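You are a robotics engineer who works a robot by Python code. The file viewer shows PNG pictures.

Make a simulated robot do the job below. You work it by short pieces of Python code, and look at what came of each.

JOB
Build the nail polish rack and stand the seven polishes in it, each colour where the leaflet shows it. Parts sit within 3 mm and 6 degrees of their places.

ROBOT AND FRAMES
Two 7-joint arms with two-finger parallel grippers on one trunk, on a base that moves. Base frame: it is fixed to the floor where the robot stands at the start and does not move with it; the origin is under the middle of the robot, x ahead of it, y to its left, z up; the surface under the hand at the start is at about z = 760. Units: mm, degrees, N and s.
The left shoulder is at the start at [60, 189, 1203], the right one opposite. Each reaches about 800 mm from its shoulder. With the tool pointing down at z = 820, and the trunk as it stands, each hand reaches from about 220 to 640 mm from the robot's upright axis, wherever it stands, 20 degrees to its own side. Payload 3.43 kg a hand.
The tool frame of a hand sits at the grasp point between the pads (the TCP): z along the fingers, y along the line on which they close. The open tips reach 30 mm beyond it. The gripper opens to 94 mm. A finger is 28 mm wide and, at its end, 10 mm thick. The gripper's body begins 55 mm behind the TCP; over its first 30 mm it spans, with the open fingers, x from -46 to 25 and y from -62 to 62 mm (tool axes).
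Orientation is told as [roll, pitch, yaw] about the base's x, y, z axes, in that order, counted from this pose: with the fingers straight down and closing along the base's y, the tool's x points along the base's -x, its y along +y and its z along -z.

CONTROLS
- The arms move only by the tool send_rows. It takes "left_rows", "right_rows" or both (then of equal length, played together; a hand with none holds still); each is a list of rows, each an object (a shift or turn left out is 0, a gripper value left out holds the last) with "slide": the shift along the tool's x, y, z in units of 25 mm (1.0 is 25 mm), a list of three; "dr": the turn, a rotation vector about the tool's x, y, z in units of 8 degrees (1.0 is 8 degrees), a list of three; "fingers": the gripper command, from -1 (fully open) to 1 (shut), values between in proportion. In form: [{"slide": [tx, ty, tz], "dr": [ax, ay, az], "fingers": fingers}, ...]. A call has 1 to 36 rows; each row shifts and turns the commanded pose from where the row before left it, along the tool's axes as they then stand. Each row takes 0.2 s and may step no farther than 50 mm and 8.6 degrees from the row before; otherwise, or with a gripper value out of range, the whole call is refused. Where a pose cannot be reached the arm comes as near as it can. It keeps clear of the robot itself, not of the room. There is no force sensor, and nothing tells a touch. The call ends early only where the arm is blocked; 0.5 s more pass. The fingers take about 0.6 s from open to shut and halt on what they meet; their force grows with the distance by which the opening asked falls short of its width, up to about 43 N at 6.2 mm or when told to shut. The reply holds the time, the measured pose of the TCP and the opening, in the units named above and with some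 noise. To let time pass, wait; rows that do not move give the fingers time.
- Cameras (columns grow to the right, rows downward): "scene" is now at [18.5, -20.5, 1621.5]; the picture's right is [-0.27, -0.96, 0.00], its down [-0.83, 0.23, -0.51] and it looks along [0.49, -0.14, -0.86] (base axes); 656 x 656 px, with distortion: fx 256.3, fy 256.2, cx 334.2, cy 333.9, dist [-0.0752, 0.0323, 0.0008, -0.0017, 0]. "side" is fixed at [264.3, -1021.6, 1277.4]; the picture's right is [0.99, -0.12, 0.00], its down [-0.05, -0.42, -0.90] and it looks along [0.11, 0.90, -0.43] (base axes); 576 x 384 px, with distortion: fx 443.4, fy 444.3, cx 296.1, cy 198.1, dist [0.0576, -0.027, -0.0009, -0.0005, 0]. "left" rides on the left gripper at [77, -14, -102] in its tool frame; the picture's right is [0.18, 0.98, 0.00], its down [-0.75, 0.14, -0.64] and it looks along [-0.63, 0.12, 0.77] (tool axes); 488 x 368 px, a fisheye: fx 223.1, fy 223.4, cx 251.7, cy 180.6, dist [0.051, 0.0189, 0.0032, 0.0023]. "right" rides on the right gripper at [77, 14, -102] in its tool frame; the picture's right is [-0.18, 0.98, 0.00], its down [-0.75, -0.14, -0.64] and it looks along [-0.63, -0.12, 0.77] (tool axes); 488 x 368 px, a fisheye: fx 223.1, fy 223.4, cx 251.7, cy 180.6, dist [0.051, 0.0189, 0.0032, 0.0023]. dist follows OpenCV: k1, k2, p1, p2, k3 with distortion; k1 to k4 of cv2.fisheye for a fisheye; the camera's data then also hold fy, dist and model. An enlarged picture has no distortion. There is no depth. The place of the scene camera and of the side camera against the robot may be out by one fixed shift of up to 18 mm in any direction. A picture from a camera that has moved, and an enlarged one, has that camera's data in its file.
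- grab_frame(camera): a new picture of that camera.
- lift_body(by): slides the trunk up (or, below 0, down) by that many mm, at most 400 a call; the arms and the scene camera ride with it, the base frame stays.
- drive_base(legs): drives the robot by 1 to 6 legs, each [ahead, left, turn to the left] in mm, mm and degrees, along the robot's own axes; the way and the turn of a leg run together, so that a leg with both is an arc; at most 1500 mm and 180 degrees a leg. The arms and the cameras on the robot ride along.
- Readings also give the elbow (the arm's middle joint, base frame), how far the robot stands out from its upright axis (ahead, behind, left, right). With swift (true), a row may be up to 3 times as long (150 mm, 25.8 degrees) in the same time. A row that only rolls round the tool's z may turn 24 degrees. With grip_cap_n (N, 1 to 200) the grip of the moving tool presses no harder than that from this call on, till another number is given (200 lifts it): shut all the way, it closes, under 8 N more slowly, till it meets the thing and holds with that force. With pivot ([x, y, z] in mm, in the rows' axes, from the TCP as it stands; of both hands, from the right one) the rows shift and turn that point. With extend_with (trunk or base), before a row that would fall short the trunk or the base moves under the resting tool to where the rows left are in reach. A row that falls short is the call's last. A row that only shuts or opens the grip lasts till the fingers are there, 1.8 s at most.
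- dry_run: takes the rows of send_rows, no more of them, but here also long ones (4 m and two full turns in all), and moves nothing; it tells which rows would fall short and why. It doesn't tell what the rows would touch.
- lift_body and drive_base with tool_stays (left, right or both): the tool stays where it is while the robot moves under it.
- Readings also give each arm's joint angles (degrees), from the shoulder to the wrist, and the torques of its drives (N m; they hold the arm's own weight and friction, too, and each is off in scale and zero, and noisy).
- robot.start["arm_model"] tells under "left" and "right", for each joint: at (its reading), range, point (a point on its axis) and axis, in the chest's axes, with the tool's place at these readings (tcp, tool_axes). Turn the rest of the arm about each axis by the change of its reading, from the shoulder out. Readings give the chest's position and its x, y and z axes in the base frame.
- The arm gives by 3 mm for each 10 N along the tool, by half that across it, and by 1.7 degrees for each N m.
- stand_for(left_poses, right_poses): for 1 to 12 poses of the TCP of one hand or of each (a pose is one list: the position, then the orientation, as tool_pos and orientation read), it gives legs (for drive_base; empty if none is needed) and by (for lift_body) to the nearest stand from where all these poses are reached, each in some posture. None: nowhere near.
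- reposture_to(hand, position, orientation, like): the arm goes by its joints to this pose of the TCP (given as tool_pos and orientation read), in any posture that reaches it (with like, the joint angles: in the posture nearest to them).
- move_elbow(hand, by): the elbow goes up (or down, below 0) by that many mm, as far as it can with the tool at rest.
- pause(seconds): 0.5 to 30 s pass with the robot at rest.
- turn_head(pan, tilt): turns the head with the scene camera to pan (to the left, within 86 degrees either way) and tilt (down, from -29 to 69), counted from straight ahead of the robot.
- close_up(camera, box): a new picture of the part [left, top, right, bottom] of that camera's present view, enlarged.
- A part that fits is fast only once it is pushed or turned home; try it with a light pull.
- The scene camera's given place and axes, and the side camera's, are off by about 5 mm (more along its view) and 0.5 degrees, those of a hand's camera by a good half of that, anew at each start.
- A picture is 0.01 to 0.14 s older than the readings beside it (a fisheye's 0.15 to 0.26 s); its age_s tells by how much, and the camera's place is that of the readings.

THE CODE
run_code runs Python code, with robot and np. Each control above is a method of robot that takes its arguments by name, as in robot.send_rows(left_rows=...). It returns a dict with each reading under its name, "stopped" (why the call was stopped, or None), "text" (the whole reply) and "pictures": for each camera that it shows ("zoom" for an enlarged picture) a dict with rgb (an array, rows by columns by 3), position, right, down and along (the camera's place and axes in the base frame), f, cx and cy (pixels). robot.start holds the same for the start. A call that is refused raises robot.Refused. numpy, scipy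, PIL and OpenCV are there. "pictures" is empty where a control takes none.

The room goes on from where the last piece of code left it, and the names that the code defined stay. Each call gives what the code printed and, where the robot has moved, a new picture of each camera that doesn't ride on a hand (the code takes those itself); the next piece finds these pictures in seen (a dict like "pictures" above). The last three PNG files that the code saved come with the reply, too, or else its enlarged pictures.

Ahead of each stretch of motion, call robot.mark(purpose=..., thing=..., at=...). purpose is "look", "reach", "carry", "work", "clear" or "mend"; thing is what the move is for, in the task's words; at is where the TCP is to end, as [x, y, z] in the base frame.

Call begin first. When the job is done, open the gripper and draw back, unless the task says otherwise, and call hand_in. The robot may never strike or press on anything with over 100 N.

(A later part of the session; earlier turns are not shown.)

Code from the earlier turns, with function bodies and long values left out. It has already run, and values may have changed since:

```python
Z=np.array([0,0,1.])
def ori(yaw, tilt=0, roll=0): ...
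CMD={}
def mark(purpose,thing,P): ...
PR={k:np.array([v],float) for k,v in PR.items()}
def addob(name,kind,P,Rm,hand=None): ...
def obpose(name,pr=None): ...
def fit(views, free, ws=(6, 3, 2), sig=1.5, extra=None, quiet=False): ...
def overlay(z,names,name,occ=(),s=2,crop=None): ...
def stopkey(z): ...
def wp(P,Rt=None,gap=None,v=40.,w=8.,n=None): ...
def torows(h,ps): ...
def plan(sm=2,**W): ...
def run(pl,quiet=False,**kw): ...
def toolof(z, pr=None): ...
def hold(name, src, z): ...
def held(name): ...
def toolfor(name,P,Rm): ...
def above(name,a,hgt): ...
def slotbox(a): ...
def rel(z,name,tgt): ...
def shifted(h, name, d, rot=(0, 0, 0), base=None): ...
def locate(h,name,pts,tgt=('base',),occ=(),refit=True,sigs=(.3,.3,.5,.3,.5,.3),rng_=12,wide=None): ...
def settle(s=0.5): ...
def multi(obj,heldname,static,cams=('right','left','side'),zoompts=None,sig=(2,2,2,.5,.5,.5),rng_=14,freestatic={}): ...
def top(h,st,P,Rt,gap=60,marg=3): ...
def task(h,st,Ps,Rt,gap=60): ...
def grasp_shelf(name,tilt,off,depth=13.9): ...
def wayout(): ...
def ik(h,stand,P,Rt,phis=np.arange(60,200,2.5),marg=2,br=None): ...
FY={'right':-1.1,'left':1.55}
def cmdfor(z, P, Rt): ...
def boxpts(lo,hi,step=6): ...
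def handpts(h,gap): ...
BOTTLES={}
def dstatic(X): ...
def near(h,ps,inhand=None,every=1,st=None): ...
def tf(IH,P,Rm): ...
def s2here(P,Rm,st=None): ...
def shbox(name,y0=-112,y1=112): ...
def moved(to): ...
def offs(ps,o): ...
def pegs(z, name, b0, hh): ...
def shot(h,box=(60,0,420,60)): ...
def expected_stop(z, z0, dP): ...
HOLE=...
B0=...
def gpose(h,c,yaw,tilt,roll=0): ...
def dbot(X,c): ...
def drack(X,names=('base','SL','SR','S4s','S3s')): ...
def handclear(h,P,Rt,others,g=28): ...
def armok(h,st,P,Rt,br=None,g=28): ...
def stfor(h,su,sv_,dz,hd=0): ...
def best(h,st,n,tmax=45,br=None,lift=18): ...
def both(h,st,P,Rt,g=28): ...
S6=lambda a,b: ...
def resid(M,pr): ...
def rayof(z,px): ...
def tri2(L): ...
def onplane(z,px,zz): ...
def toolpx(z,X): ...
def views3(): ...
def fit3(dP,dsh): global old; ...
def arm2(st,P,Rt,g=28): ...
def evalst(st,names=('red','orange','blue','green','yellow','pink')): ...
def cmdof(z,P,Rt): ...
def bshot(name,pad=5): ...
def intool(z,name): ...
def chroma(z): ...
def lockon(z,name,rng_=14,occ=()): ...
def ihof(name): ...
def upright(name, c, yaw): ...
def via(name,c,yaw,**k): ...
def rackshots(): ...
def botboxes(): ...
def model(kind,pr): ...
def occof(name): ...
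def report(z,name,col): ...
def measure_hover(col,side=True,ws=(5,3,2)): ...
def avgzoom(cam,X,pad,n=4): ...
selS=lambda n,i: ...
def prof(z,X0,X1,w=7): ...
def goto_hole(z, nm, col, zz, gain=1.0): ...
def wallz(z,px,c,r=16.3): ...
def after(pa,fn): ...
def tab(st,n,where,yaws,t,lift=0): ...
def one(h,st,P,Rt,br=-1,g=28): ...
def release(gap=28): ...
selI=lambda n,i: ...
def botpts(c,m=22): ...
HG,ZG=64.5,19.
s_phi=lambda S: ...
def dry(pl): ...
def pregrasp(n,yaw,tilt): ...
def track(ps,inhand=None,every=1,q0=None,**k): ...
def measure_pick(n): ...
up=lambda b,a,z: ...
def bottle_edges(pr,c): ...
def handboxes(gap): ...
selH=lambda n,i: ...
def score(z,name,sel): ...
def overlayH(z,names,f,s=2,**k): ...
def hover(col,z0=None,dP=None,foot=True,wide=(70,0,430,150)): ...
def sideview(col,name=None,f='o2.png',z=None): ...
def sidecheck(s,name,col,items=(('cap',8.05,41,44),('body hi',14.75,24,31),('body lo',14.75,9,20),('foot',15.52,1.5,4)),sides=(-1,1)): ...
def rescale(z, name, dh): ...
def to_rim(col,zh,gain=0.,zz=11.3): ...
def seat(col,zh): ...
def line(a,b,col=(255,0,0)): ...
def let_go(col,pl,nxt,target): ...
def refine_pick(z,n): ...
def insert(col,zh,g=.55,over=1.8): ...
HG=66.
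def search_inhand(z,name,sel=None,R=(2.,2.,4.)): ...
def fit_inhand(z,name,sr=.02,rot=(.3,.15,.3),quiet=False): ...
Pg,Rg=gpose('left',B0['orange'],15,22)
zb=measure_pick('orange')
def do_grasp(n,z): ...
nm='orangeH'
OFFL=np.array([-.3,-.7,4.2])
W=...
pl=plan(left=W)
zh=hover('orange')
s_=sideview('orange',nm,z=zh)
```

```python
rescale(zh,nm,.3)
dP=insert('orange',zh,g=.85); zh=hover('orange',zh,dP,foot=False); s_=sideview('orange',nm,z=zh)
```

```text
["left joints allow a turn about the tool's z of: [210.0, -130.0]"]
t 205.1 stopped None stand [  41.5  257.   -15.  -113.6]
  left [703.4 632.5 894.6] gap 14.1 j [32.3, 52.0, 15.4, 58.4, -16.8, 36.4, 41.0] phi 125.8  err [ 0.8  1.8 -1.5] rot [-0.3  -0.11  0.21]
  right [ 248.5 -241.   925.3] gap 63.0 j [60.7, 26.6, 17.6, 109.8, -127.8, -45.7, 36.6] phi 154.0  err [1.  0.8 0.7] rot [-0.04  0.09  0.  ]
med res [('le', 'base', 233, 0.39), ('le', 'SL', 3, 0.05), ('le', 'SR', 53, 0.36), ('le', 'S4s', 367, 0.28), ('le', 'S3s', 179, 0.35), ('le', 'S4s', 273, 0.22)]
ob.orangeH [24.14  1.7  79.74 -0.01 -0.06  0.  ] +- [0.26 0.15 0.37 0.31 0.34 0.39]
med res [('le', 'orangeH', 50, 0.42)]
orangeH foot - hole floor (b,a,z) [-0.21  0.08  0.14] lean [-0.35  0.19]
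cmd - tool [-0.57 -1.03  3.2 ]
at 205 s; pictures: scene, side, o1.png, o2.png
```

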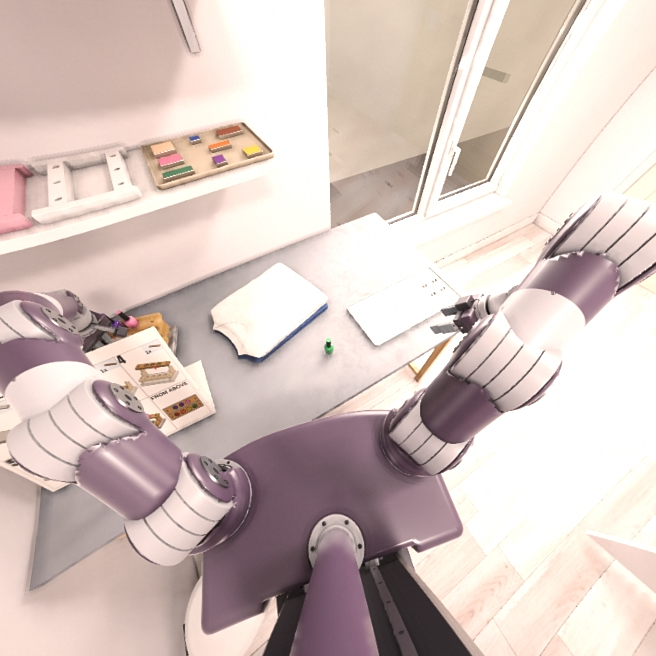

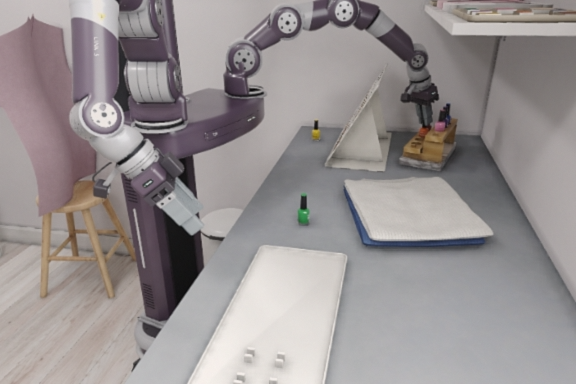

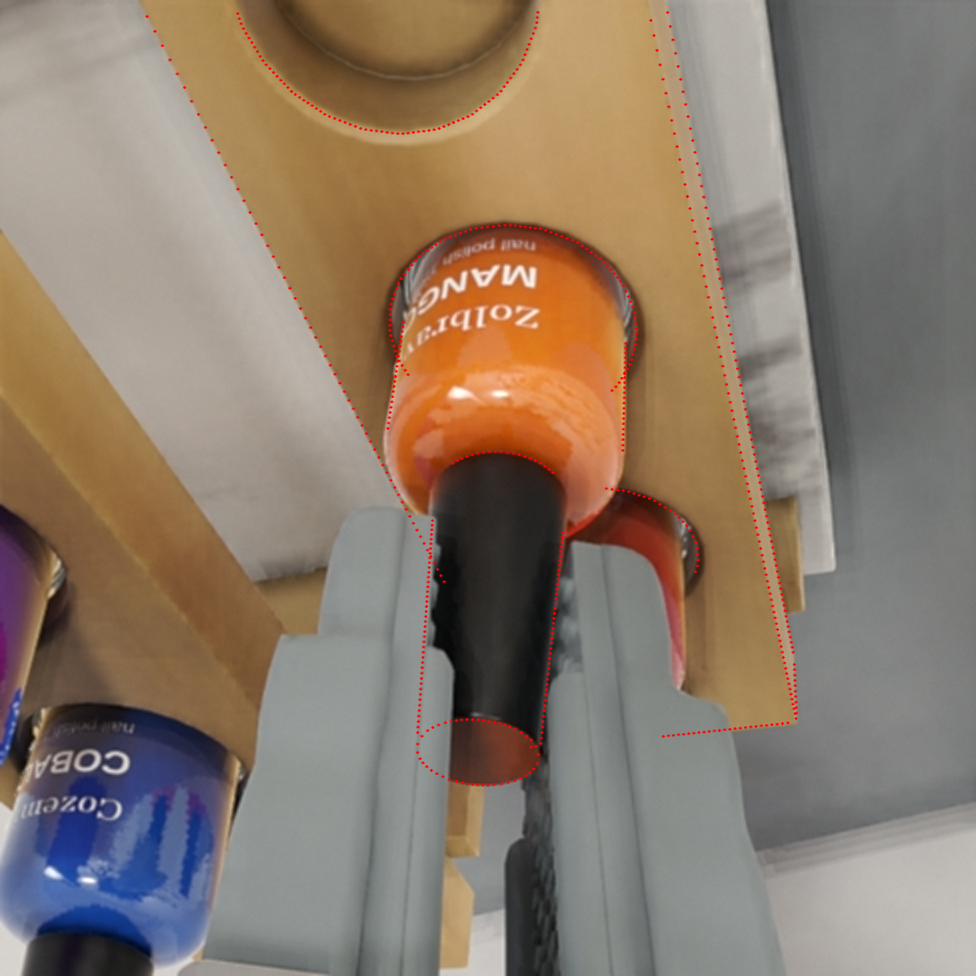

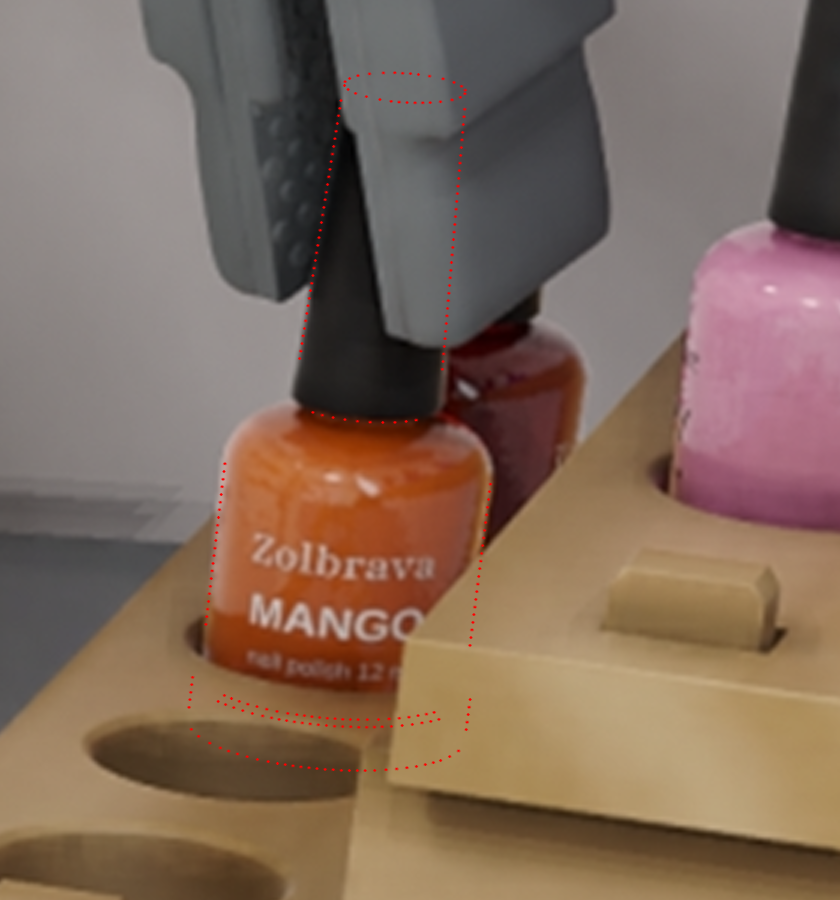

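```python
seat('orange',zh); OFFL=np.array([-.6,-.9,4.5])
Pp,Rp=pregrasp('yellow',22,22)
P,Rt=CMD['left']
pl=after(release(25),lambda:plan(left=[wp(P-Rt[:,2]*24+Z*9,n=2.5),wp((680,575,932),ori(54,22),n=1.8),wp((667,490,932),ori(60,22),gap=34,n=2.2),wp((645,340,934),ori(54,22),n=3.7),wp((455,330,945),ori(46,22),gap=36,n=4.6),wp((395,430,950),ori(42,22),n=2.9),wp((368,600,940),ori(30,22),n=4.2),wp(Pp+[12,-22,24],ori(23,22),n=2.6),wp(Pp,Rp,n=1.6)]))
q1=track(pl['left']); Pg,Rg=gpose('left',B0['yellow'],22,22); dry({'left':pl['left']+[(Pg+OFFL-Z*4,Rg,30)]})
```

```text
0 [703 631 896] hand orange 1 lf 52 | phi 127/108-128 j[ 32 -18  35  42] dq 7 sh 62 lf 55 wl 163 sf 199
1 [702 630 899] hand orange 1 lf 52 | phi 127/108-128 j[ 32 -18  35  42] dq 1 sh 60 lf 55 wl 164 sf 199
2 [700 628 908] hand orange 3 lf 50 | phi 127/108-127 j[ 32 -18  35  42] dq 4 sh 54 lf 55 wl 165 sf 200
3 [698 624 920] hand orange 3 lf 47 | phi 127/108-127 j[ 31 -18  36  43] dq 9 sh 44 lf 52 wl 168 sf 202
4 [692 611 927] hand orange 12 lf 45 | phi 127/109-127 j[ 30 -20  36  48] dq 11 sh 38 lf 50 wl 173 sf 198
5 [684 586 931] hand orange 27 lf 42 | phi 129/109-129 j[ 27 -24  36  58] dq 9 sh 37 lf 49 wl 179 sf 198
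6 [677 554 932] hand pink 23 lf 36 | phi 131/106-131 j[ 23 -27  37  68] dq 10 sh 38 lf 44 wl 185 sf 198
7 [671 517 932] hand S3s 31 lf 33 | phi 132/107-132 j[ 18 -29  39  76] dq 8 sh 40 lf 40 wl 190 sf 198
8 [665 479 932] hand S3s 37 lf 28 | phi 133/107-133 j[ 14 -31  40  83] dq 6 sh 42 lf 35 wl 195 sf 199
9 [660 440 933] hand S3s 55 lf 24 | phi 134/107-134 j[  9 -31  40  87] dq 4 sh 45 lf 30 wl 201 sf 202
10 [654 401 933] hand S3s 84 lf 38 | phi 134/107-134 j[  4 -31  41  90] dq 4 sh 49 lf 39 wl 207 sf 202
11 [646 364 934] hand S3s 115 lf 51 | phi 134/107-134 j[  0 -31  43  93] dq 4 sh 55 lf 53 wl 216 sf 202
12 [624 343 935] hand S3s 144 lf 51 | phi 136/108-137 j[ -3 -32  42  96] dq 6 sh 72 lf 49 wl 239 sf 197
13 [587 337 937] hand S3s 170 lf 45 | phi 140/114-142 j[ -6 -35  38 100] dq 9 sh 104 lf 40 wl 276 sf 188
14 [547 335 940] hand S4s 190 lf 50 | phi 144/121-147 j[ -8 -38  35 104] dq 8 sh 141 lf 44 wl 317 sf 179
15 [507 333 942] hand S4s 215 lf 53 | phi 147/131-151 j[-11 -41  33 108] dq 8 sh 179 lf 55 wl 358 sf 169
16 [470 336 944] hand green 219 lf 52 | phi 150/139-156 j[-13 -44  32 113] dq 6 sh 214 lf 56 wl 378 sf 163
17 [442 354 946] hand green 237 lf 47 | phi 153/145-159 j[-12 -48  29 116] dq 7 sh 236 lf 53 wl 371 sf 133
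18 [421 386 948] hand S4s 241 lf 42 | phi 155/151-162 j[ -8 -53  25 115] dq 6 sh 253 lf 49 wl 371 sf 103
19 [403 420 949] hand S4s 242 lf 37 | phi 157/155-163 j[ -1 -61  21 115] dq 7 sh 269 lf 43 wl 376 sf 76
20 [391 457 948] hand yellow 234 lf 47 | phi 158/158-164 j[ 10 -69  17 111] dq 10 sh 280 lf 52 wl 361 sf 65
21 [385 496 946] hand yellow 198 lf 53 | phi 159/159-164 j[ 23 -82  11 109] dq 13 sh 289 lf 58 wl 321 sf 57
22 [378 535 944] hand yellow 163 lf 59 | phi 159/159-165 j[ 37 -97   5 108] dq 14 sh 298 lf 64 wl 281 sf 44
23 [372 574 941] hand yellow 129 lf 64 | phi 158/158-166 j[ 50 -91  -1  89] dq 19 sh 307 lf 70 wl 241 sf 47
24 [360 609 936] hand yellow 95 lf 73 | phi 158/157-167 j[ 61 -98  -6  82] dq 10 sh 321 lf 78 wl 205 sf 62
25 [344 640 927] hand yellow 65 lf 84 | phi 159/156-169 j[ 70 -98 -10  71] dq 11 sh 341 lf 90 wl 173 sf 82
26 [327 668 917] hand yellow 44 lf 95 | phi 160/154-170 j[  78 -100  -14   64] dq 7 sh 362 lf 101 wl 144 sf 107
27 [315 688 905] hand yellow 32 lf 100 | phi 162/153-171 j[ 83 -98 -16  55] dq 9 sh 380 lf 106 wl 124 sf 126
28 [310 699 894] hand yellow 24 lf 100 | phi 163/152-172 j[ 85 -96 -16  51] dq 3 sh 390 lf 106 wl 113 sf 135
29 [308 702 890] hand yellow 22 lf 100 | phi 164/152-172 j[ 86 -94 -16  47] dq 3 sh 394 lf 106 wl 109 sf 139
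31 rows: every row is in reach
at 205 s; pictures: scene, side
```

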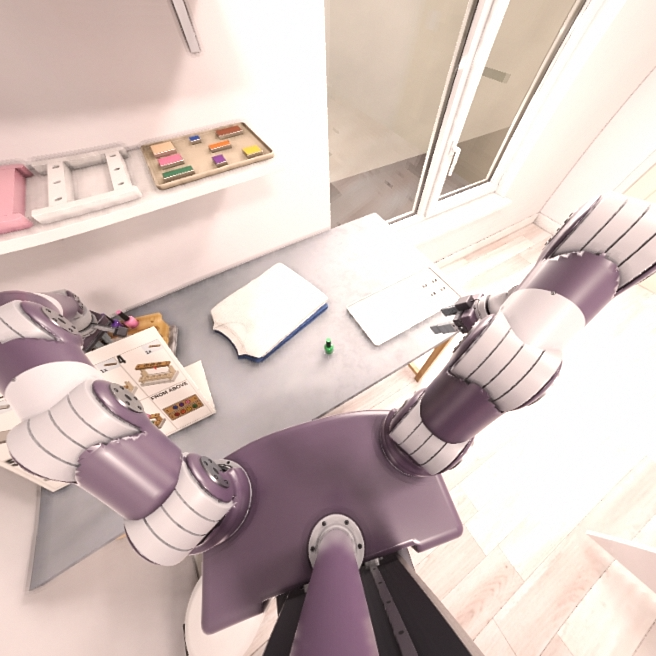

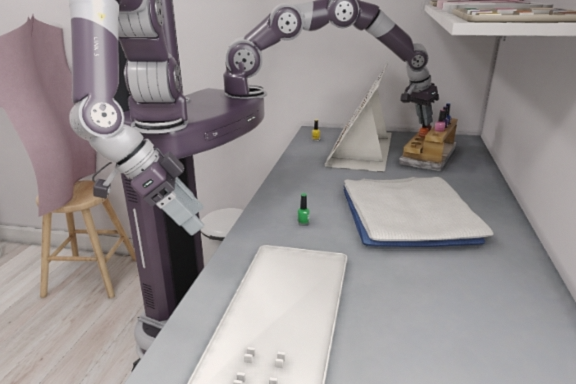

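```python
pl=after(release(25),lambda:plan(left=[wp(P-Rt[:,2]*24+Z*9,n=2.5),wp((680,575,932),ori(54,22),n=1.8),wp((668,490,932),ori(60,22),gap=34,n=2.2),wp((650,340,934),ori(54,22),n=3.7),wp((455,330,950),ori(48,22),gap=36,n=4.7),wp((398,435,958),ori(44,22),n=3),wp((385,600,952),ori(32,22),n=4.1),wp(Pp+[16,-20,26],ori(23,22),n=2.9),wp(Pp,Rp,n=1.6)]))
track(pl['left'][8:])
o=pl['left'][::2]+[(Pg+OFFL-Z*4,Rg,30)]; dry({'left':o+pl['left'][::-1][::2][:14]})
```

```text
0 [666 475 932] hand S3s 38 lf 29 | phi 127/107-133 j[ 13 -27  45  79] dq 37 sh 41 lf 36 wl 194 sf 177
1 [661 435 933] hand S3s 58 lf 27 | phi 129/107-133 j[  9 -29  45  84] dq 6 sh 44 lf 32 wl 199 sf 184
2 [657 395 933] hand S3s 86 lf 43 | phi 130/107-133 j[  4 -29  45  87] dq 4 sh 48 lf 44 wl 205 sf 189
3 [648 360 934] hand S3s 118 lf 56 | phi 131/107-134 j[ -1 -30  45  91] dq 4 sh 54 lf 57 wl 214 sf 192
4 [623 341 936] hand S3s 146 lf 52 | phi 134/108-137 j[ -4 -31  43  94] dq 6 sh 72 lf 50 wl 239 sf 189
5 [585 337 939] hand S4s 173 lf 46 | phi 138/114-142 j[ -6 -34  40  98] dq 8 sh 105 lf 40 wl 279 sf 179
6 [544 335 943] hand S4s 194 lf 52 | phi 141/120-147 j[ -8 -36  38 102] dq 9 sh 142 lf 47 wl 320 sf 167
7 [503 332 946] hand green 219 lf 54 | phi 144/131-151 j[-11 -38  36 106] dq 8 sh 181 lf 56 wl 361 sf 158
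8 [466 337 949] hand green 222 lf 52 | phi 147/139-155 j[-13 -40  34 110] dq 8 sh 213 lf 57 wl 376 sf 154
9 [440 359 952] hand green 242 lf 49 | phi 150/145-158 j[-12 -44  31 112] dq 8 sh 233 lf 55 wl 370 sf 135
10 [421 392 955] hand S4s 241 lf 39 | phi 153/150-160 j[ -7 -50  27 112] dq 9 sh 248 lf 45 wl 372 sf 107
11 [405 428 957] hand S4s 241 lf 38 | phi 155/153-161 j[  1 -56  22 110] dq 7 sh 262 lf 43 wl 377 sf 83
12 [396 465 957] hand yellow 232 lf 47 | phi 157/155-161 j[ 12 -66  17 108] dq 10 sh 271 lf 52 wl 354 sf 76
13 [393 505 955] hand yellow 198 lf 51 | phi 158/156-162 j[ 25 -77  11 103] dq 12 sh 277 lf 56 wl 313 sf 67
14 [389 544 954] hand yellow 165 lf 54 | phi 158/156-162 j[ 38 -84   5  96] dq 12 sh 282 lf 59 wl 272 sf 58
15 [384 582 952] hand yellow 132 lf 58 | phi 158/154-163 j[ 49 -90   0  90] dq 11 sh 289 lf 64 wl 233 sf 63
16 [372 616 944] hand yellow 100 lf 67 | phi 158/154-164 j[ 59 -97  -5  83] dq 10 sh 306 lf 73 wl 199 sf 74
17 [352 644 933] hand yellow 69 lf 80 | phi 159/154-166 j[ 69 -97 -10  72] dq 11 sh 331 lf 86 wl 169 sf 89
18 [333 670 920] hand yellow 47 lf 92 | phi 160/153-168 j[  77 -100  -13   64] dq 8 sh 356 lf 98 wl 142 sf 110
19 [318 689 906] hand yellow 33 lf 98 | phi 162/152-170 j[ 82 -97 -15  55] dq 9 sh 377 lf 104 wl 123 sf 127
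20 [310 699 895] hand yellow 24 lf 100 | phi 163/152-172 j[ 85 -96 -16  51] dq 4 sh 389 lf 106 wl 113 sf 136
21 [308 702 890] hand yellow 22 lf 100 | phi 164/152-172 j[ 86 -94 -16  47] dq 3 sh 394 lf 106 wl 109 sf 139
30 rows: every row is in reach
at 205 s; pictures: scene, side
```

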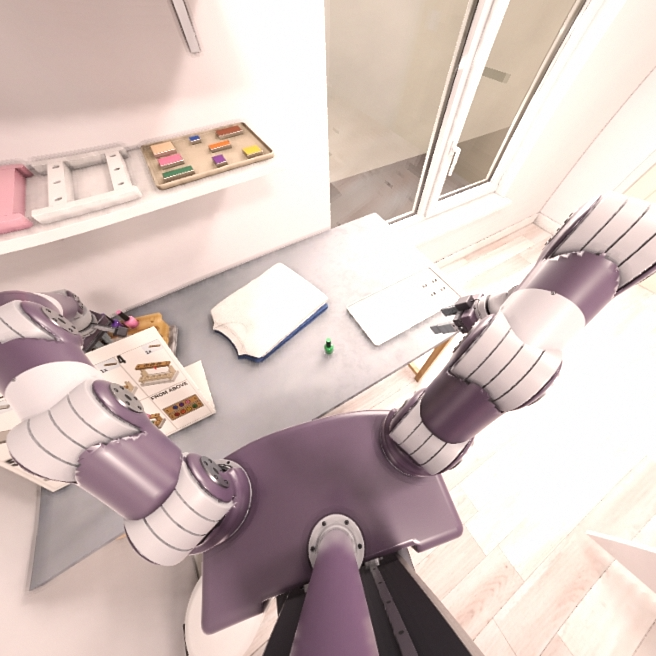

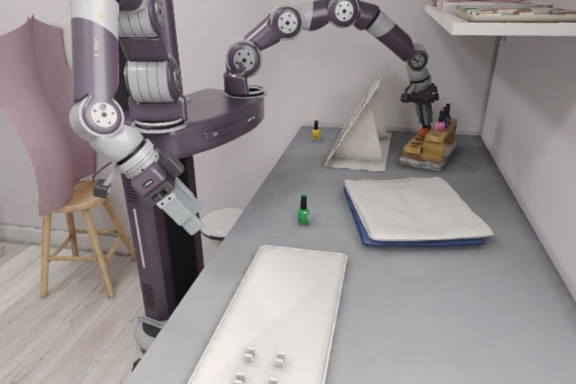

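```python
dry(pl)
addob('yellow','bot',B0['yellow'],np.eye(3))
let_go('orange',pl,'yellow',Pg+OFFL)
zb=measure_pick('yellow'); refine_pick(zb,'yellow')
s_=sideview('orange','orange')
```

```text
30 rows: every row is in reach
["left joints allow a turn about the tool's z of: [210.0, -130.0]"]
t 212.4 stopped None stand [  40.5  256.6  -15.  -114. ]
  left [306.6 703.6 887.5] gap 36.5 j [85.9, 2.7, 46.7, 112.6, -101.9, -16.6, 55.9] phi 162.0  err [-1.1  1.4 -2.9] rot [-0.41  0.27  0.17]
  right [ 248.4 -239.6  925.4] gap 63.0 j [60.7, 28.0, 14.9, 111.4, -127.5, -45.6, 36.3] phi 154.3  err [0.9 2.2 0.8] rot [-0.12  0.06  0.14]
["left joints allow a turn about the tool's z of: [260.0, -150.0]"]
ob.yellow [327.26 713.3  753.14   0.07   0.05   0.  ] +- [0.54 0.32 0.97 0.17 0.21 0.  ]
med res [('le', 'yellow', 104, 0.48)]
yellow scale 1.05 [327.26 713.3  753.14] vs guess [ 5.39  2.68 -6.76] tool-cmd [-2.44 -0.46 -3.69]
ob.yellow [326.6  712.91 754.     0.07   0.07   0.  ] +- [0.37 0.24 0.64 0.14 0.17 0.  ]
med res [('le', 'yellow', 113, 0.59)]
0.995 [326.6  712.91 754.  ]
at 213 s; pictures: scene, side, o1.png, o2.png
```

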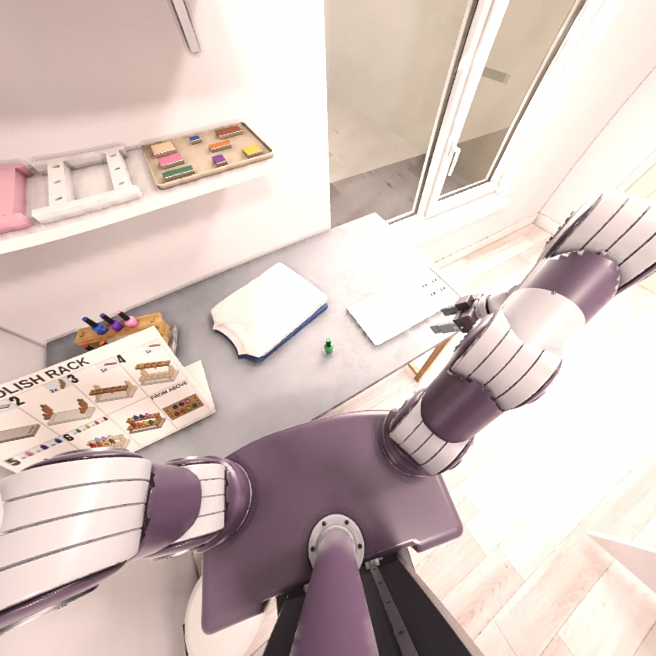

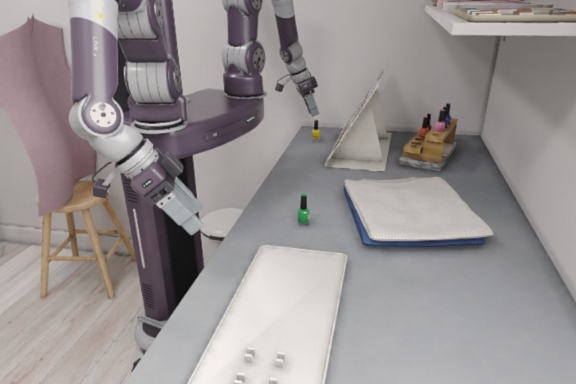

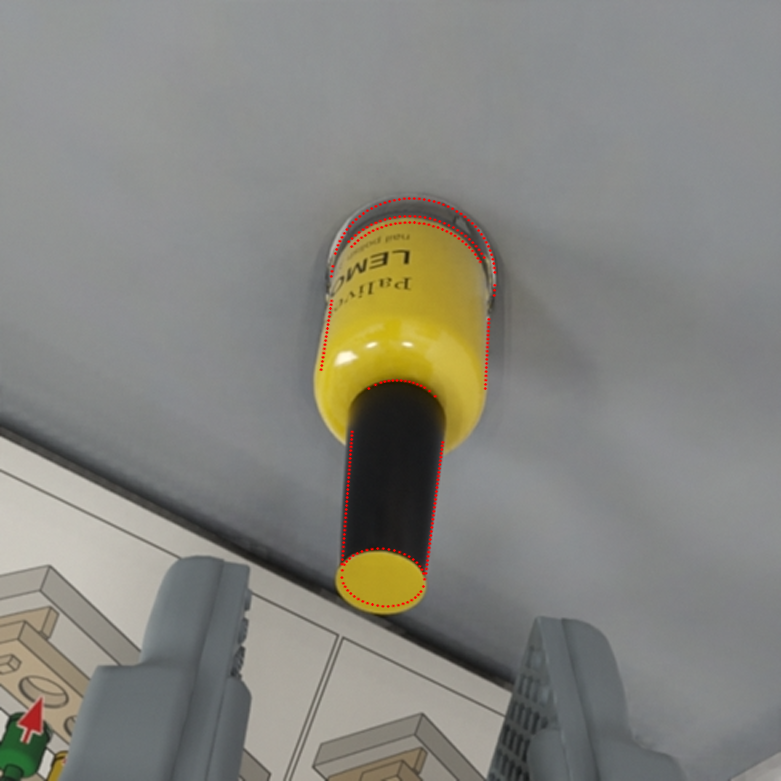

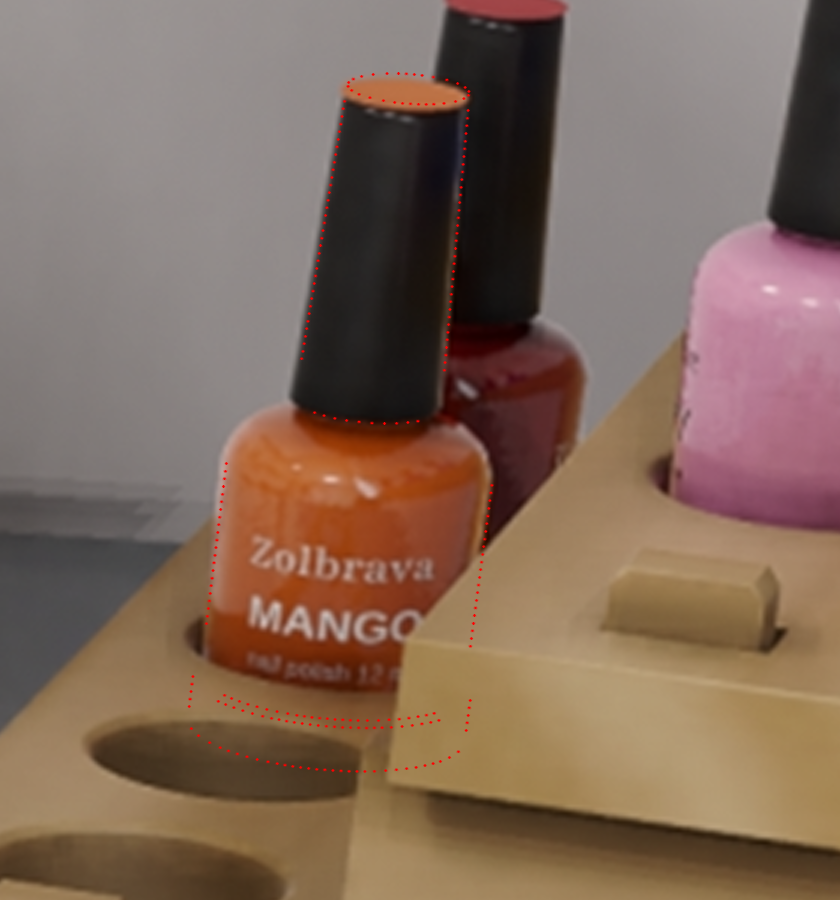

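```python
addob('yellow','bot',B0['yellow'],np.eye(3))
overlay(zb,['yellow'],'o2.png',s=1.6)
b=lockon(zb,'yellow',rng_=20); print(b, obpose('yellow')[0])
overlay(zb,['yellow'],'o1.png',s=1.6)
```

```text
(np.float64(109.7372500470498), 0, 0) [321.87 710.62 759.9 ]
at 213 s; pictures: o2.png, o1.png
```

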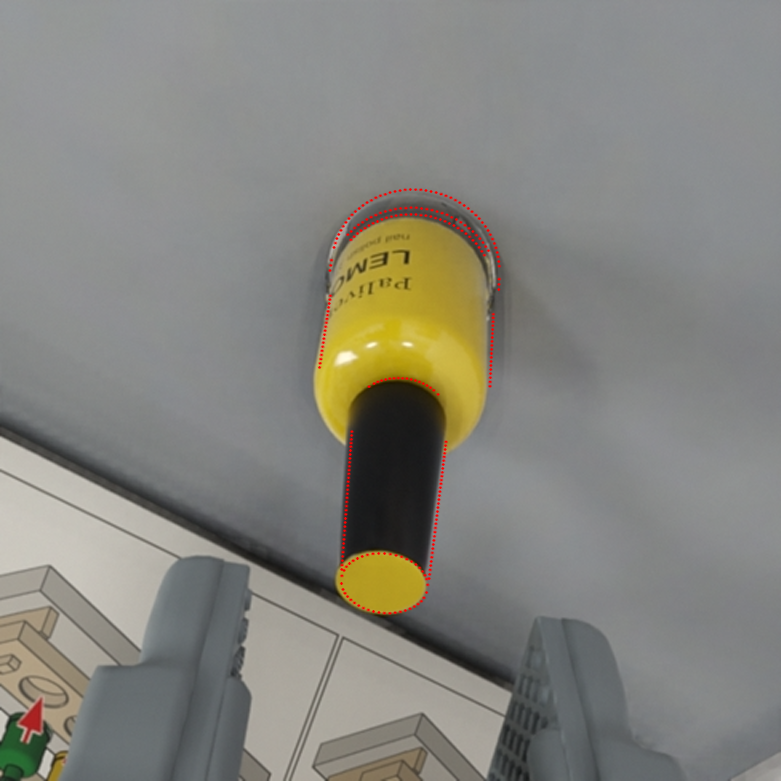

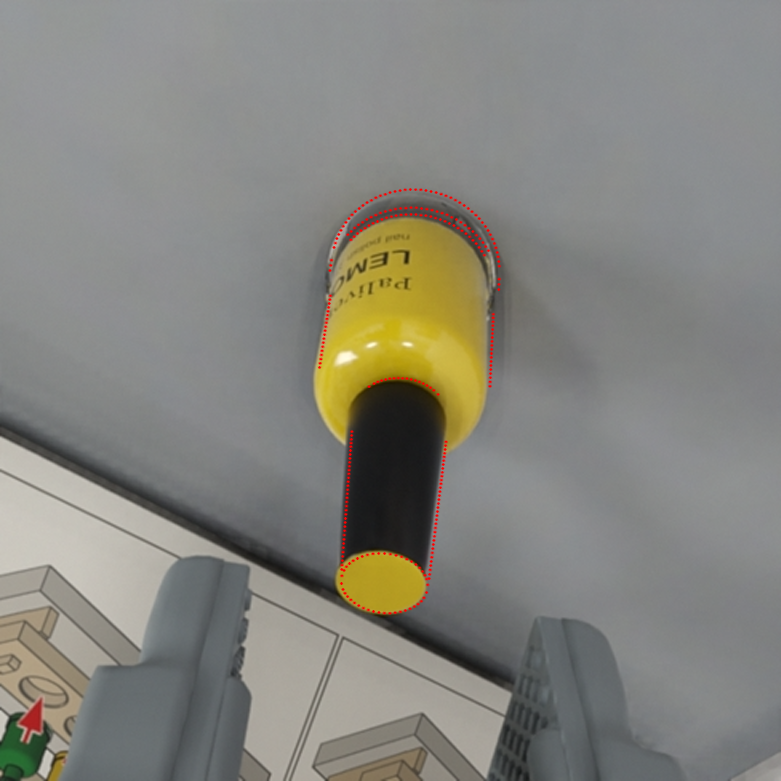

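```python
fit([(zb,['yellow'])],{'ob.yellow':([2,2,1,.2,.2,1e-6],None)},ws=(4,3,2))
print(obpose('yellow')[0]-B0['yellow'])
refine_pick(zb,'yellow'); print(obpose('yellow')[0]-B0['yellow'], PR[stopkey(zb)], toolof(zb)[0]-CMD['left'][0])
```

```text
ob.yellow [323.14 710.56 759.35  -0.01  -0.1    0.  ] +- [0.26 0.15 0.43 0.13 0.17 0.  ]
med res [('le', 'yellow', 137, 0.34)]
[ 1.27 -0.06 -0.55]
ob.yellow [323.07 710.52 759.41  -0.01  -0.09   0.  ] +- [0.25 0.15 0.42 0.12 0.17 0.  ]
med res [('le', 'yellow', 141, 0.34)]
0.996 [323.07 710.52 759.41]
[ 1.2  -0.09 -0.49] [0. 0. 0. 0. 0. 0.] [-2.44 -0.46 -3.69]
at 213 s; pictures: o1.png
```

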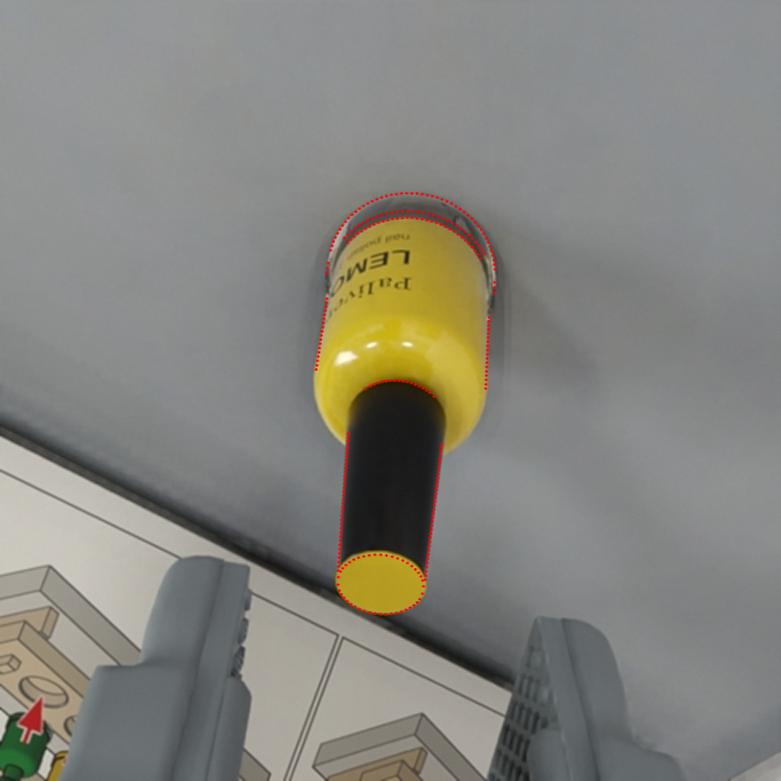

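```python
zg=do_grasp('yellow',zb)
```

```text
t 216.0 stopped None stand [  38.4  257.2  -15.  -113.9]
  left [319.2 707.7 845. ] gap 14.0 j [83.8, 4.0, 60.1, 100.3, -91.8, -15.7, 47.2] phi 164.4  err [-0.6  1.1 -1.8] rot [-0.24  0.34  0.04]
  right [ 248.1 -240.   925.2] gap 63.0 j [60.7, 28.0, 14.9, 111.4, -127.5, -45.6, 36.3] phi 154.3  err [0.6 1.8 0.6] rot [-0.12  0.06  0.14]
["left joints allow a turn about the tool's z of: [260.0, -170.0]"]
yellowH in hand [24.23  2.22 80.4 ] [ -3.97  21.22 -21.94]
ob.yellowH [23.7   2.57 81.51 -0.16 -0.02  0.07] +- [0.1  0.09 0.3  0.21 0.14 0.29]
med res [('le', 'yellowH', 130, 0.46), ('le', 'yellowH', 23, 0.39)]
[ 0.25 -0.    1.2 ]
cap in tool [-0.45  1.9  20.08] [-0.37 -0.01 -0.93]
at 216 s; pictures: scene, side, o1.png
```

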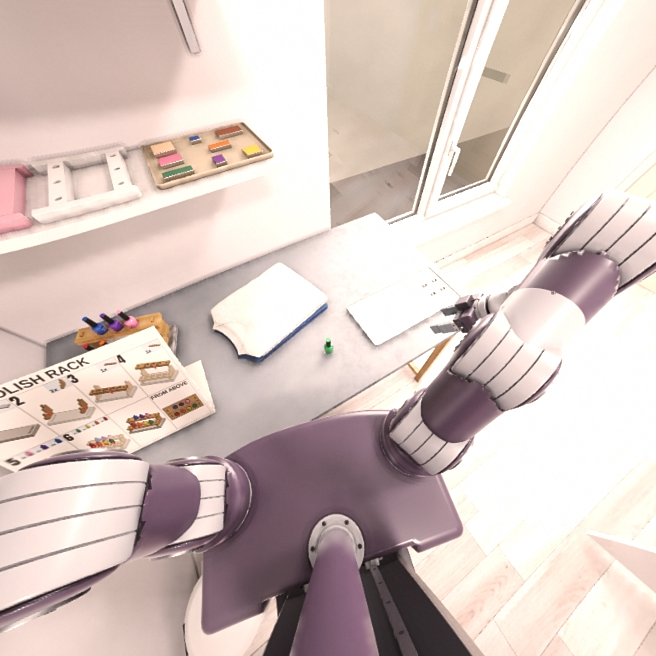

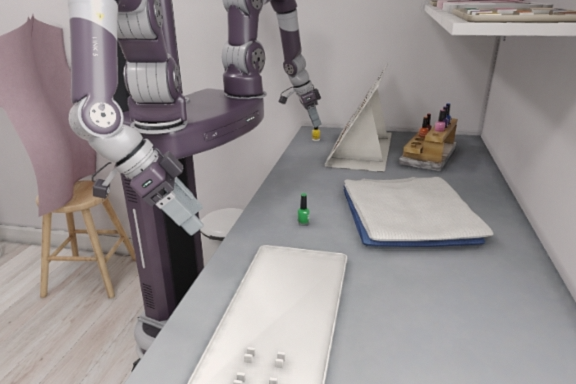

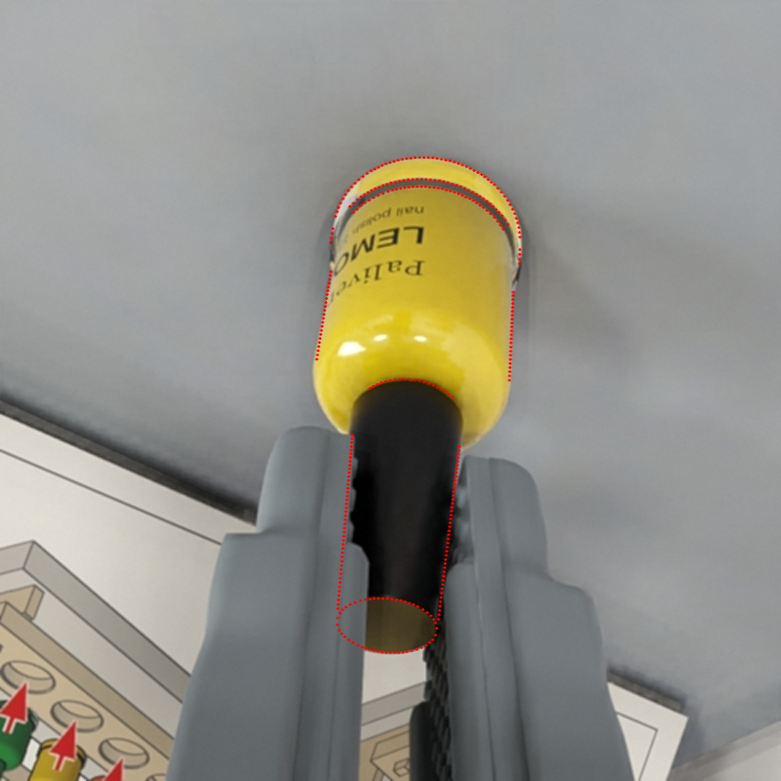

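```python
n='yellow'; nm=n+'H'; P,Rt=CMD['left']
pl=plan(left=[wp(P+Z*28,Rt,n=1.5),wp(P+[8,-18,80],n=2),via(nm,(385,600,868),32),via(nm,(400,435,875),44),via(nm,(456,340,870),48),via(nm,(650,350,850),54),via(nm,(666,490,844),63),via(nm,up(-35,-60,838),58,n=2),via(nm,HOLE[n]+Z*24,52,n=2),via(nm,HOLE[n]+Z*15.5,52,n=1.5)])
print(up(-35,-60,838),HOLE[n])
track(pl['left'],ihof(nm)); dry(pl)
```

```text
[679.4 558.9 838. ] [694.04 592.94 809.59]
0 [320 707 852] hand base 329 lf 74 | bot base 336 lf 57 cl 363 z 762 | phi 165/152-178 j[ 83 -88 -16  44] dq 4 sh 379 lf 80 wl 105 sf 131
1 [320 706 865] hand base 330 lf 81 | bot base 335 lf 59 cl 362 z 776 | phi 165/152-176 j[ 83 -87 -16  44] dq 6 sh 383 lf 87 wl 106 sf 140
2 [322 702 887] hand base 332 lf 90 | bot base 333 lf 65 cl 358 z 797 | phi 165/151-172 j[ 82 -87 -15  44] dq 11 sh 384 lf 96 wl 110 sf 144
3 [326 693 911] hand S4s 331 lf 98 | bot base 328 lf 73 cl 348 z 821 | phi 165/150-168 j[ 81 -85 -15  44] dq 16 sh 368 lf 104 wl 119 sf 134
4 [336 673 929] hand S4s 320 lf 97 | bot base 316 lf 73 cl 328 z 840 | phi 164/151-165 j[ 76 -83 -13  47] dq 8 sh 349 lf 103 wl 139 sf 115
5 [352 643 941] hand S4s 301 lf 88 | bot base 296 lf 65 cl 296 z 852 | phi 163/152-164 j[ 68 -75 -10  51] dq 7 sh 327 lf 94 wl 170 sf 90
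6 [369 609 951] hand S4s 281 lf 78 | bot S4s 274 lf 55 cl 262 z 862 | phi 161/153-162 j[ 58 -69  -6  57] dq 9 sh 305 lf 83 wl 204 sf 70
7 [380 574 957] hand S4s 265 lf 70 | bot S4s 256 lf 48 cl 228 z 868 | phi 159/154-161 j[ 48 -34  -1  35] dq 35 sh 291 lf 76 wl 241 sf 58
8 [384 535 960] hand S4s 254 lf 66 | bot S4s 244 lf 44 cl 194 z 870 | phi 155/155-160 j[ 36 -50   6  65] dq 29 sh 283 lf 71 wl 280 sf 55
9 [388 497 961] hand S4s 250 lf 63 | bot S4s 238 lf 41 cl 161 z 872 | phi 155/155-159 j[ 23 -60  12  88] dq 23 sh 277 lf 68 wl 320 sf 68
10 [392 458 963] hand S4s 251 lf 59 | bot S4s 238 lf 37 cl 131 z 873 | phi 155/154-159 j[ 11 -59  18 101] dq 13 sh 271 lf 64 wl 360 sf 77
11 [402 422 963] hand S4s 252 lf 50 | bot S4s 237 lf 28 cl 103 z 874 | phi 156/152-159 j[  0 -57  22 112] dq 10 sh 261 lf 55 wl 376 sf 86
12 [419 387 962] hand S4s 250 lf 47 | bot S4s 235 lf 25 cl 80 z 872 | phi 157/148-158 j[ -7 -56  24 120] dq 13 sh 246 lf 53 wl 371 sf 112
13 [439 355 960] hand green 247 lf 54 | bot S4s 234 lf 45 cl 69 z 871 | phi 156/143-156 j[-12 -51  27 121] dq 16 sh 229 lf 60 wl 369 sf 140
14 [467 337 957] hand green 229 lf 58 | bot S4s 223 lf 63 cl 66 z 868 | phi 153/137-153 j[-13 -46  29 118] dq 6 sh 207 lf 62 wl 375 sf 168
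15 [503 335 954] hand S4s 221 lf 58 | bot S4s 200 lf 66 cl 62 z 864 | phi 149/130-149 j[-10 -42  32 111] dq 14 sh 179 lf 60 wl 361 sf 187
16 [542 337 950] hand S4s 197 lf 52 | bot S4s 176 lf 65 cl 58 z 860 | phi 145/119-145 j[ -8 -38  34 105] dq 10 sh 141 lf 46 wl 322 sf 190
17 [581 339 946] hand S3s 175 lf 43 | bot S4s 158 lf 63 cl 54 z 856 | phi 141/114-141 j[ -5 -35  37 100] dq 7 sh 106 lf 37 wl 283 sf 195
18 [618 342 942] hand S3s 150 lf 47 | bot S4s 143 lf 75 cl 50 z 852 | phi 136/107-136 j[ -3 -32  41  95] dq 11 sh 73 lf 45 wl 245 sf 199
19 [643 358 939] hand S3s 124 lf 52 | bot S3s 118 lf 79 cl 47 z 849 | phi 133/106-133 j[ -1 -30  43  92] dq 6 sh 54 lf 52 wl 219 sf 202
20 [652 392 937] hand S3s 93 lf 41 | bot S3s 84 lf 72 cl 52 z 847 | phi 133/107-133 j[  4 -30  42  90] dq 6 sh 47 lf 43 wl 209 sf 204
21 [657 430 935] hand S3s 63 lf 27 | bot S3s 49 lf 73 cl 77 z 846 | phi 133/107-133 j[  8 -30  42  88] dq 4 sh 43 lf 29 wl 203 sf 202
22 [662 468 933] hand S3s 42 lf 26 | bot S3s 23 lf 76 cl 109 z 844 | phi 132/107-132 j[ 12 -29  42  85] dq 7 sh 41 lf 33 wl 198 sf 199
23 [668 504 931] hand S3s 34 lf 31 | bot SR 15 lf 80 cl 142 z 842 | phi 132/107-132 j[ 17 -29  40  81] dq 7 sh 40 lf 37 wl 192 sf 200
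24 [674 535 928] hand pink 30 lf 35 | bot SR 17 lf 85 cl 172 z 839 | phi 131/107-131 j[ 21 -27  39  73] dq 7 sh 41 lf 42 wl 187 sf 199
25 [680 560 926] hand pink 26 lf 40 | bot S4s 17 lf 90 cl 195 z 836 | phi 130/107-130 j[ 24 -26  38  66] dq 6 sh 42 lf 47 wl 181 sf 198
26 [686 576 923] hand pink 28 lf 45 | bot S4s 15 lf 96 cl 210 z 834 | phi 129/109-129 j[ 26 -24  37  60] dq 6 sh 43 lf 52 wl 176 sf 199
27 [690 584 919] hand orange 20 lf 47 | bot S4s 11 lf 98 cl 218 z 830 | phi 129/111-129 j[ 27 -23  36  58] dq 2 sh 46 lf 55 wl 174 sf 200
28 [690 585 916] hand orange 18 lf 48 | bot S4s 7 lf 98 cl 218 z 826 | phi 129/111-129 j[ 27 -23  36  57] dq 4 sh 49 lf 56 wl 173 sf 198
29 [690 585 914] hand orange 18 lf 48 | bot S4s 5 lf 98 cl 218 z 825 | phi 129/111-129 j[ 27 -23  36  57] dq 1 sh 51 lf 56 wl 173 sf 198
30 rows: every row is in reach
at 216 s; pictures: scene, side
```

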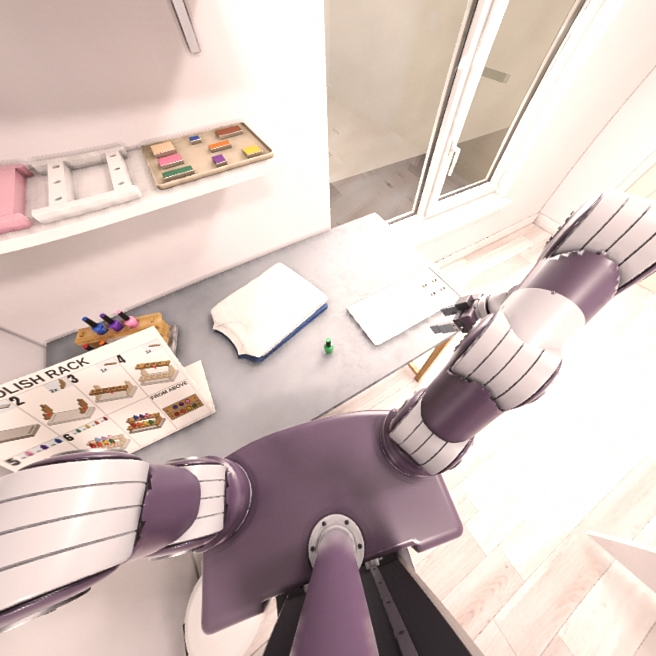

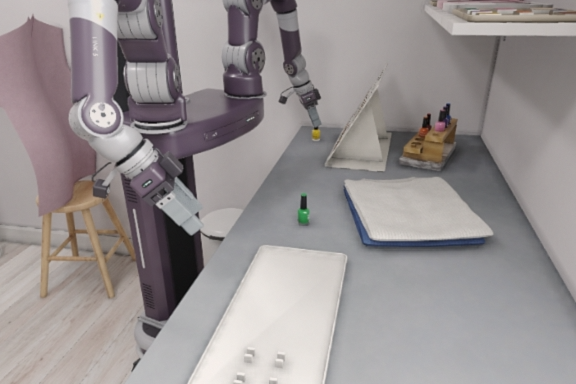

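```python
pl=plan(left=[wp(P+Z*28,Rt,n=1.5),wp(P+[8,-18,80],n=2),via(nm,(380,600,868),32),via(nm,(392,425,875),44),via(nm,(454,334,870),48),via(nm,(650,348,850),54),via(nm,(666,490,845),63),via(nm,up(-35,-60,839),58,n=2),via(nm,HOLE[n]+Z*24,52,n=2),via(nm,HOLE[n]+Z*15.5,52,n=1.5)])
track(pl['left'],ihof(nm)); 
r=robot.dry_run(left_rows=torows('left',pl['left'])); print({k:v for k,v in r.items() if k!='pictures'})
```

```text
0 [320 707 852] hand base 329 lf 74 | bot base 336 lf 57 cl 363 z 762 | phi 165/152-178 j[ 83 -88 -16  44] dq 4 sh 379 lf 80 wl 105 sf 131
1 [320 706 866] hand base 330 lf 81 | bot base 335 lf 59 cl 362 z 776 | phi 165/152-176 j[ 83 -87 -16  44] dq 6 sh 383 lf 87 wl 106 sf 140
2 [322 702 887] hand base 332 lf 90 | bot base 333 lf 66 cl 358 z 798 | phi 165/151-172 j[ 82 -87 -15  44] dq 11 sh 383 lf 96 wl 110 sf 144
3 [326 692 911] hand S4s 331 lf 98 | bot base 328 lf 73 cl 348 z 822 | phi 165/150-168 j[ 80 -85 -15  44] dq 16 sh 367 lf 104 wl 119 sf 133
4 [336 672 930] hand S4s 320 lf 98 | bot base 316 lf 74 cl 327 z 840 | phi 164/151-165 j[ 76 -83 -13  47] dq 7 sh 349 lf 104 wl 140 sf 114
5 [351 640 942] hand S4s 301 lf 90 | bot base 296 lf 66 cl 294 z 853 | phi 163/152-164 j[ 68 -75 -10  50] dq 8 sh 327 lf 95 wl 172 sf 86
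6 [366 605 952] hand S4s 283 lf 80 | bot S4s 276 lf 58 cl 260 z 862 | phi 161/153-162 j[ 58 -68  -5  57] dq 9 sh 307 lf 86 wl 208 sf 65
7 [375 569 958] hand S4s 268 lf 74 | bot S4s 259 lf 52 cl 225 z 868 | phi 159/154-161 j[47 -3  0  5] dq 65 sh 294 lf 80 wl 246 sf 52
8 [379 530 960] hand S4s 259 lf 71 | bot S4s 249 lf 49 cl 191 z 870 | phi 156/156-160 j[ 35 -59   6  75] dq 69 sh 288 lf 76 wl 286 sf 49
9 [381 491 961] hand S4s 256 lf 69 | bot S4s 245 lf 46 cl 159 z 872 | phi 156/156-159 j[ 22 -64  12  94] dq 19 sh 283 lf 74 wl 326 sf 61
10 [385 452 963] hand S4s 259 lf 66 | bot S4s 246 lf 44 cl 130 z 873 | phi 156/155-159 j[  8 -61  18 106] dq 13 sh 278 lf 70 wl 366 sf 69
11 [394 415 963] hand S4s 261 lf 58 | bot S4s 247 lf 35 cl 104 z 874 | phi 157/153-159 j[ -2 -58  22 116] dq 10 sh 268 lf 63 wl 375 sf 80
12 [412 381 962] hand S4s 259 lf 55 | bot S4s 244 lf 34 cl 81 z 873 | phi 158/149-158 j[ -9 -57  24 123] dq 15 sh 252 lf 61 wl 370 sf 107
13 [435 350 960] hand green 243 lf 61 | bot S4s 241 lf 52 cl 69 z 871 | phi 156/144-156 j[-13 -51  27 122] dq 10 sh 233 lf 67 wl 368 sf 137
14 [464 332 958] hand green 226 lf 64 | bot S4s 229 lf 68 cl 66 z 868 | phi 153/138-153 j[-14 -46  30 118] dq 6 sh 210 lf 68 wl 374 sf 164
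15 [500 330 954] hand green 224 lf 63 | bot S4s 206 lf 71 cl 62 z 864 | phi 149/130-149 j[-11 -42  32 112] dq 13 sh 182 lf 66 wl 364 sf 186
16 [539 332 950] hand S4s 202 lf 56 | bot S4s 181 lf 69 cl 58 z 860 | phi 146/119-146 j[ -8 -39  34 107] dq 14 sh 144 lf 51 wl 325 sf 193
17 [578 335 946] hand S3s 179 lf 46 | bot S4s 162 lf 66 cl 54 z 856 | phi 141/114-141 j[ -6 -35  37 101] dq 17 sh 108 lf 41 wl 286 sf 194
18 [616 339 942] hand S3s 153 lf 49 | bot S4s 147 lf 76 cl 51 z 853 | phi 136/107-136 j[ -4 -32  41  96] dq 11 sh 75 lf 47 wl 247 sf 198
19 [642 355 939] hand S3s 127 lf 53 | bot S3s 121 lf 81 cl 48 z 850 | phi 133/106-133 j[ -1 -30  43  92] dq 5 sh 54 lf 53 wl 220 sf 202
20 [652 388 937] hand S3s 96 lf 43 | bot S3s 87 lf 73 cl 50 z 848 | phi 133/106-133 j[  3 -30  43  91] dq 8 sh 47 lf 45 wl 209 sf 204
21 [657 427 936] hand S3s 66 lf 28 | bot S3s 51 lf 73 cl 75 z 846 | phi 133/107-133 j[  8 -30  42  89] dq 4 sh 43 lf 29 wl 204 sf 203
22 [662 466 934] hand S3s 44 lf 26 | bot S3s 24 lf 76 cl 107 z 845 | phi 132/107-132 j[ 12 -29  42  85] dq 7 sh 40 lf 32 wl 198 sf 199
23 [667 502 932] hand S3s 34 lf 30 | bot SR 15 lf 80 cl 140 z 843 | phi 132/107-132 j[ 17 -29  40  81] dq 8 sh 39 lf 37 wl 193 sf 201
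24 [674 534 929] hand pink 31 lf 35 | bot SR 17 lf 85 cl 171 z 840 | phi 131/107-131 j[ 21 -27  39  74] dq 7 sh 40 lf 42 wl 187 sf 199
25 [680 559 927] hand pink 26 lf 39 | bot S4s 18 lf 90 cl 195 z 837 | phi 130/106-130 j[ 24 -26  38  67] dq 7 sh 41 lf 47 wl 182 sf 199
26 [686 575 924] hand pink 28 lf 44 | bot S4s 15 lf 96 cl 210 z 834 | phi 129/109-129 j[ 26 -24  37  61] dq 6 sh 42 lf 52 wl 177 sf 199
27 [690 584 920] hand orange 20 lf 47 | bot S4s 11 lf 98 cl 218 z 830 | phi 129/111-129 j[ 27 -23  36  58] dq 2 sh 46 lf 55 wl 174 sf 200
28 [690 585 916] hand orange 18 lf 48 | bot S4s 7 lf 98 cl 218 z 826 | phi 129/111-129 j[ 27 -23  36  57] dq 4 sh 49 lf 56 wl 173 sf 198
29 [690 585 914] hand orange 18 lf 48 | bot S4s 5 lf 98 cl 218 z 825 | phi 129/111-129 j[ 27 -23  36  57] dq 1 sh 51 lf 56 wl 173 sf 198
{'stopped': None, 'text': 'every row is in reach', 'every row is in reach': ''}
at 216 s; pictures: scene, side
```

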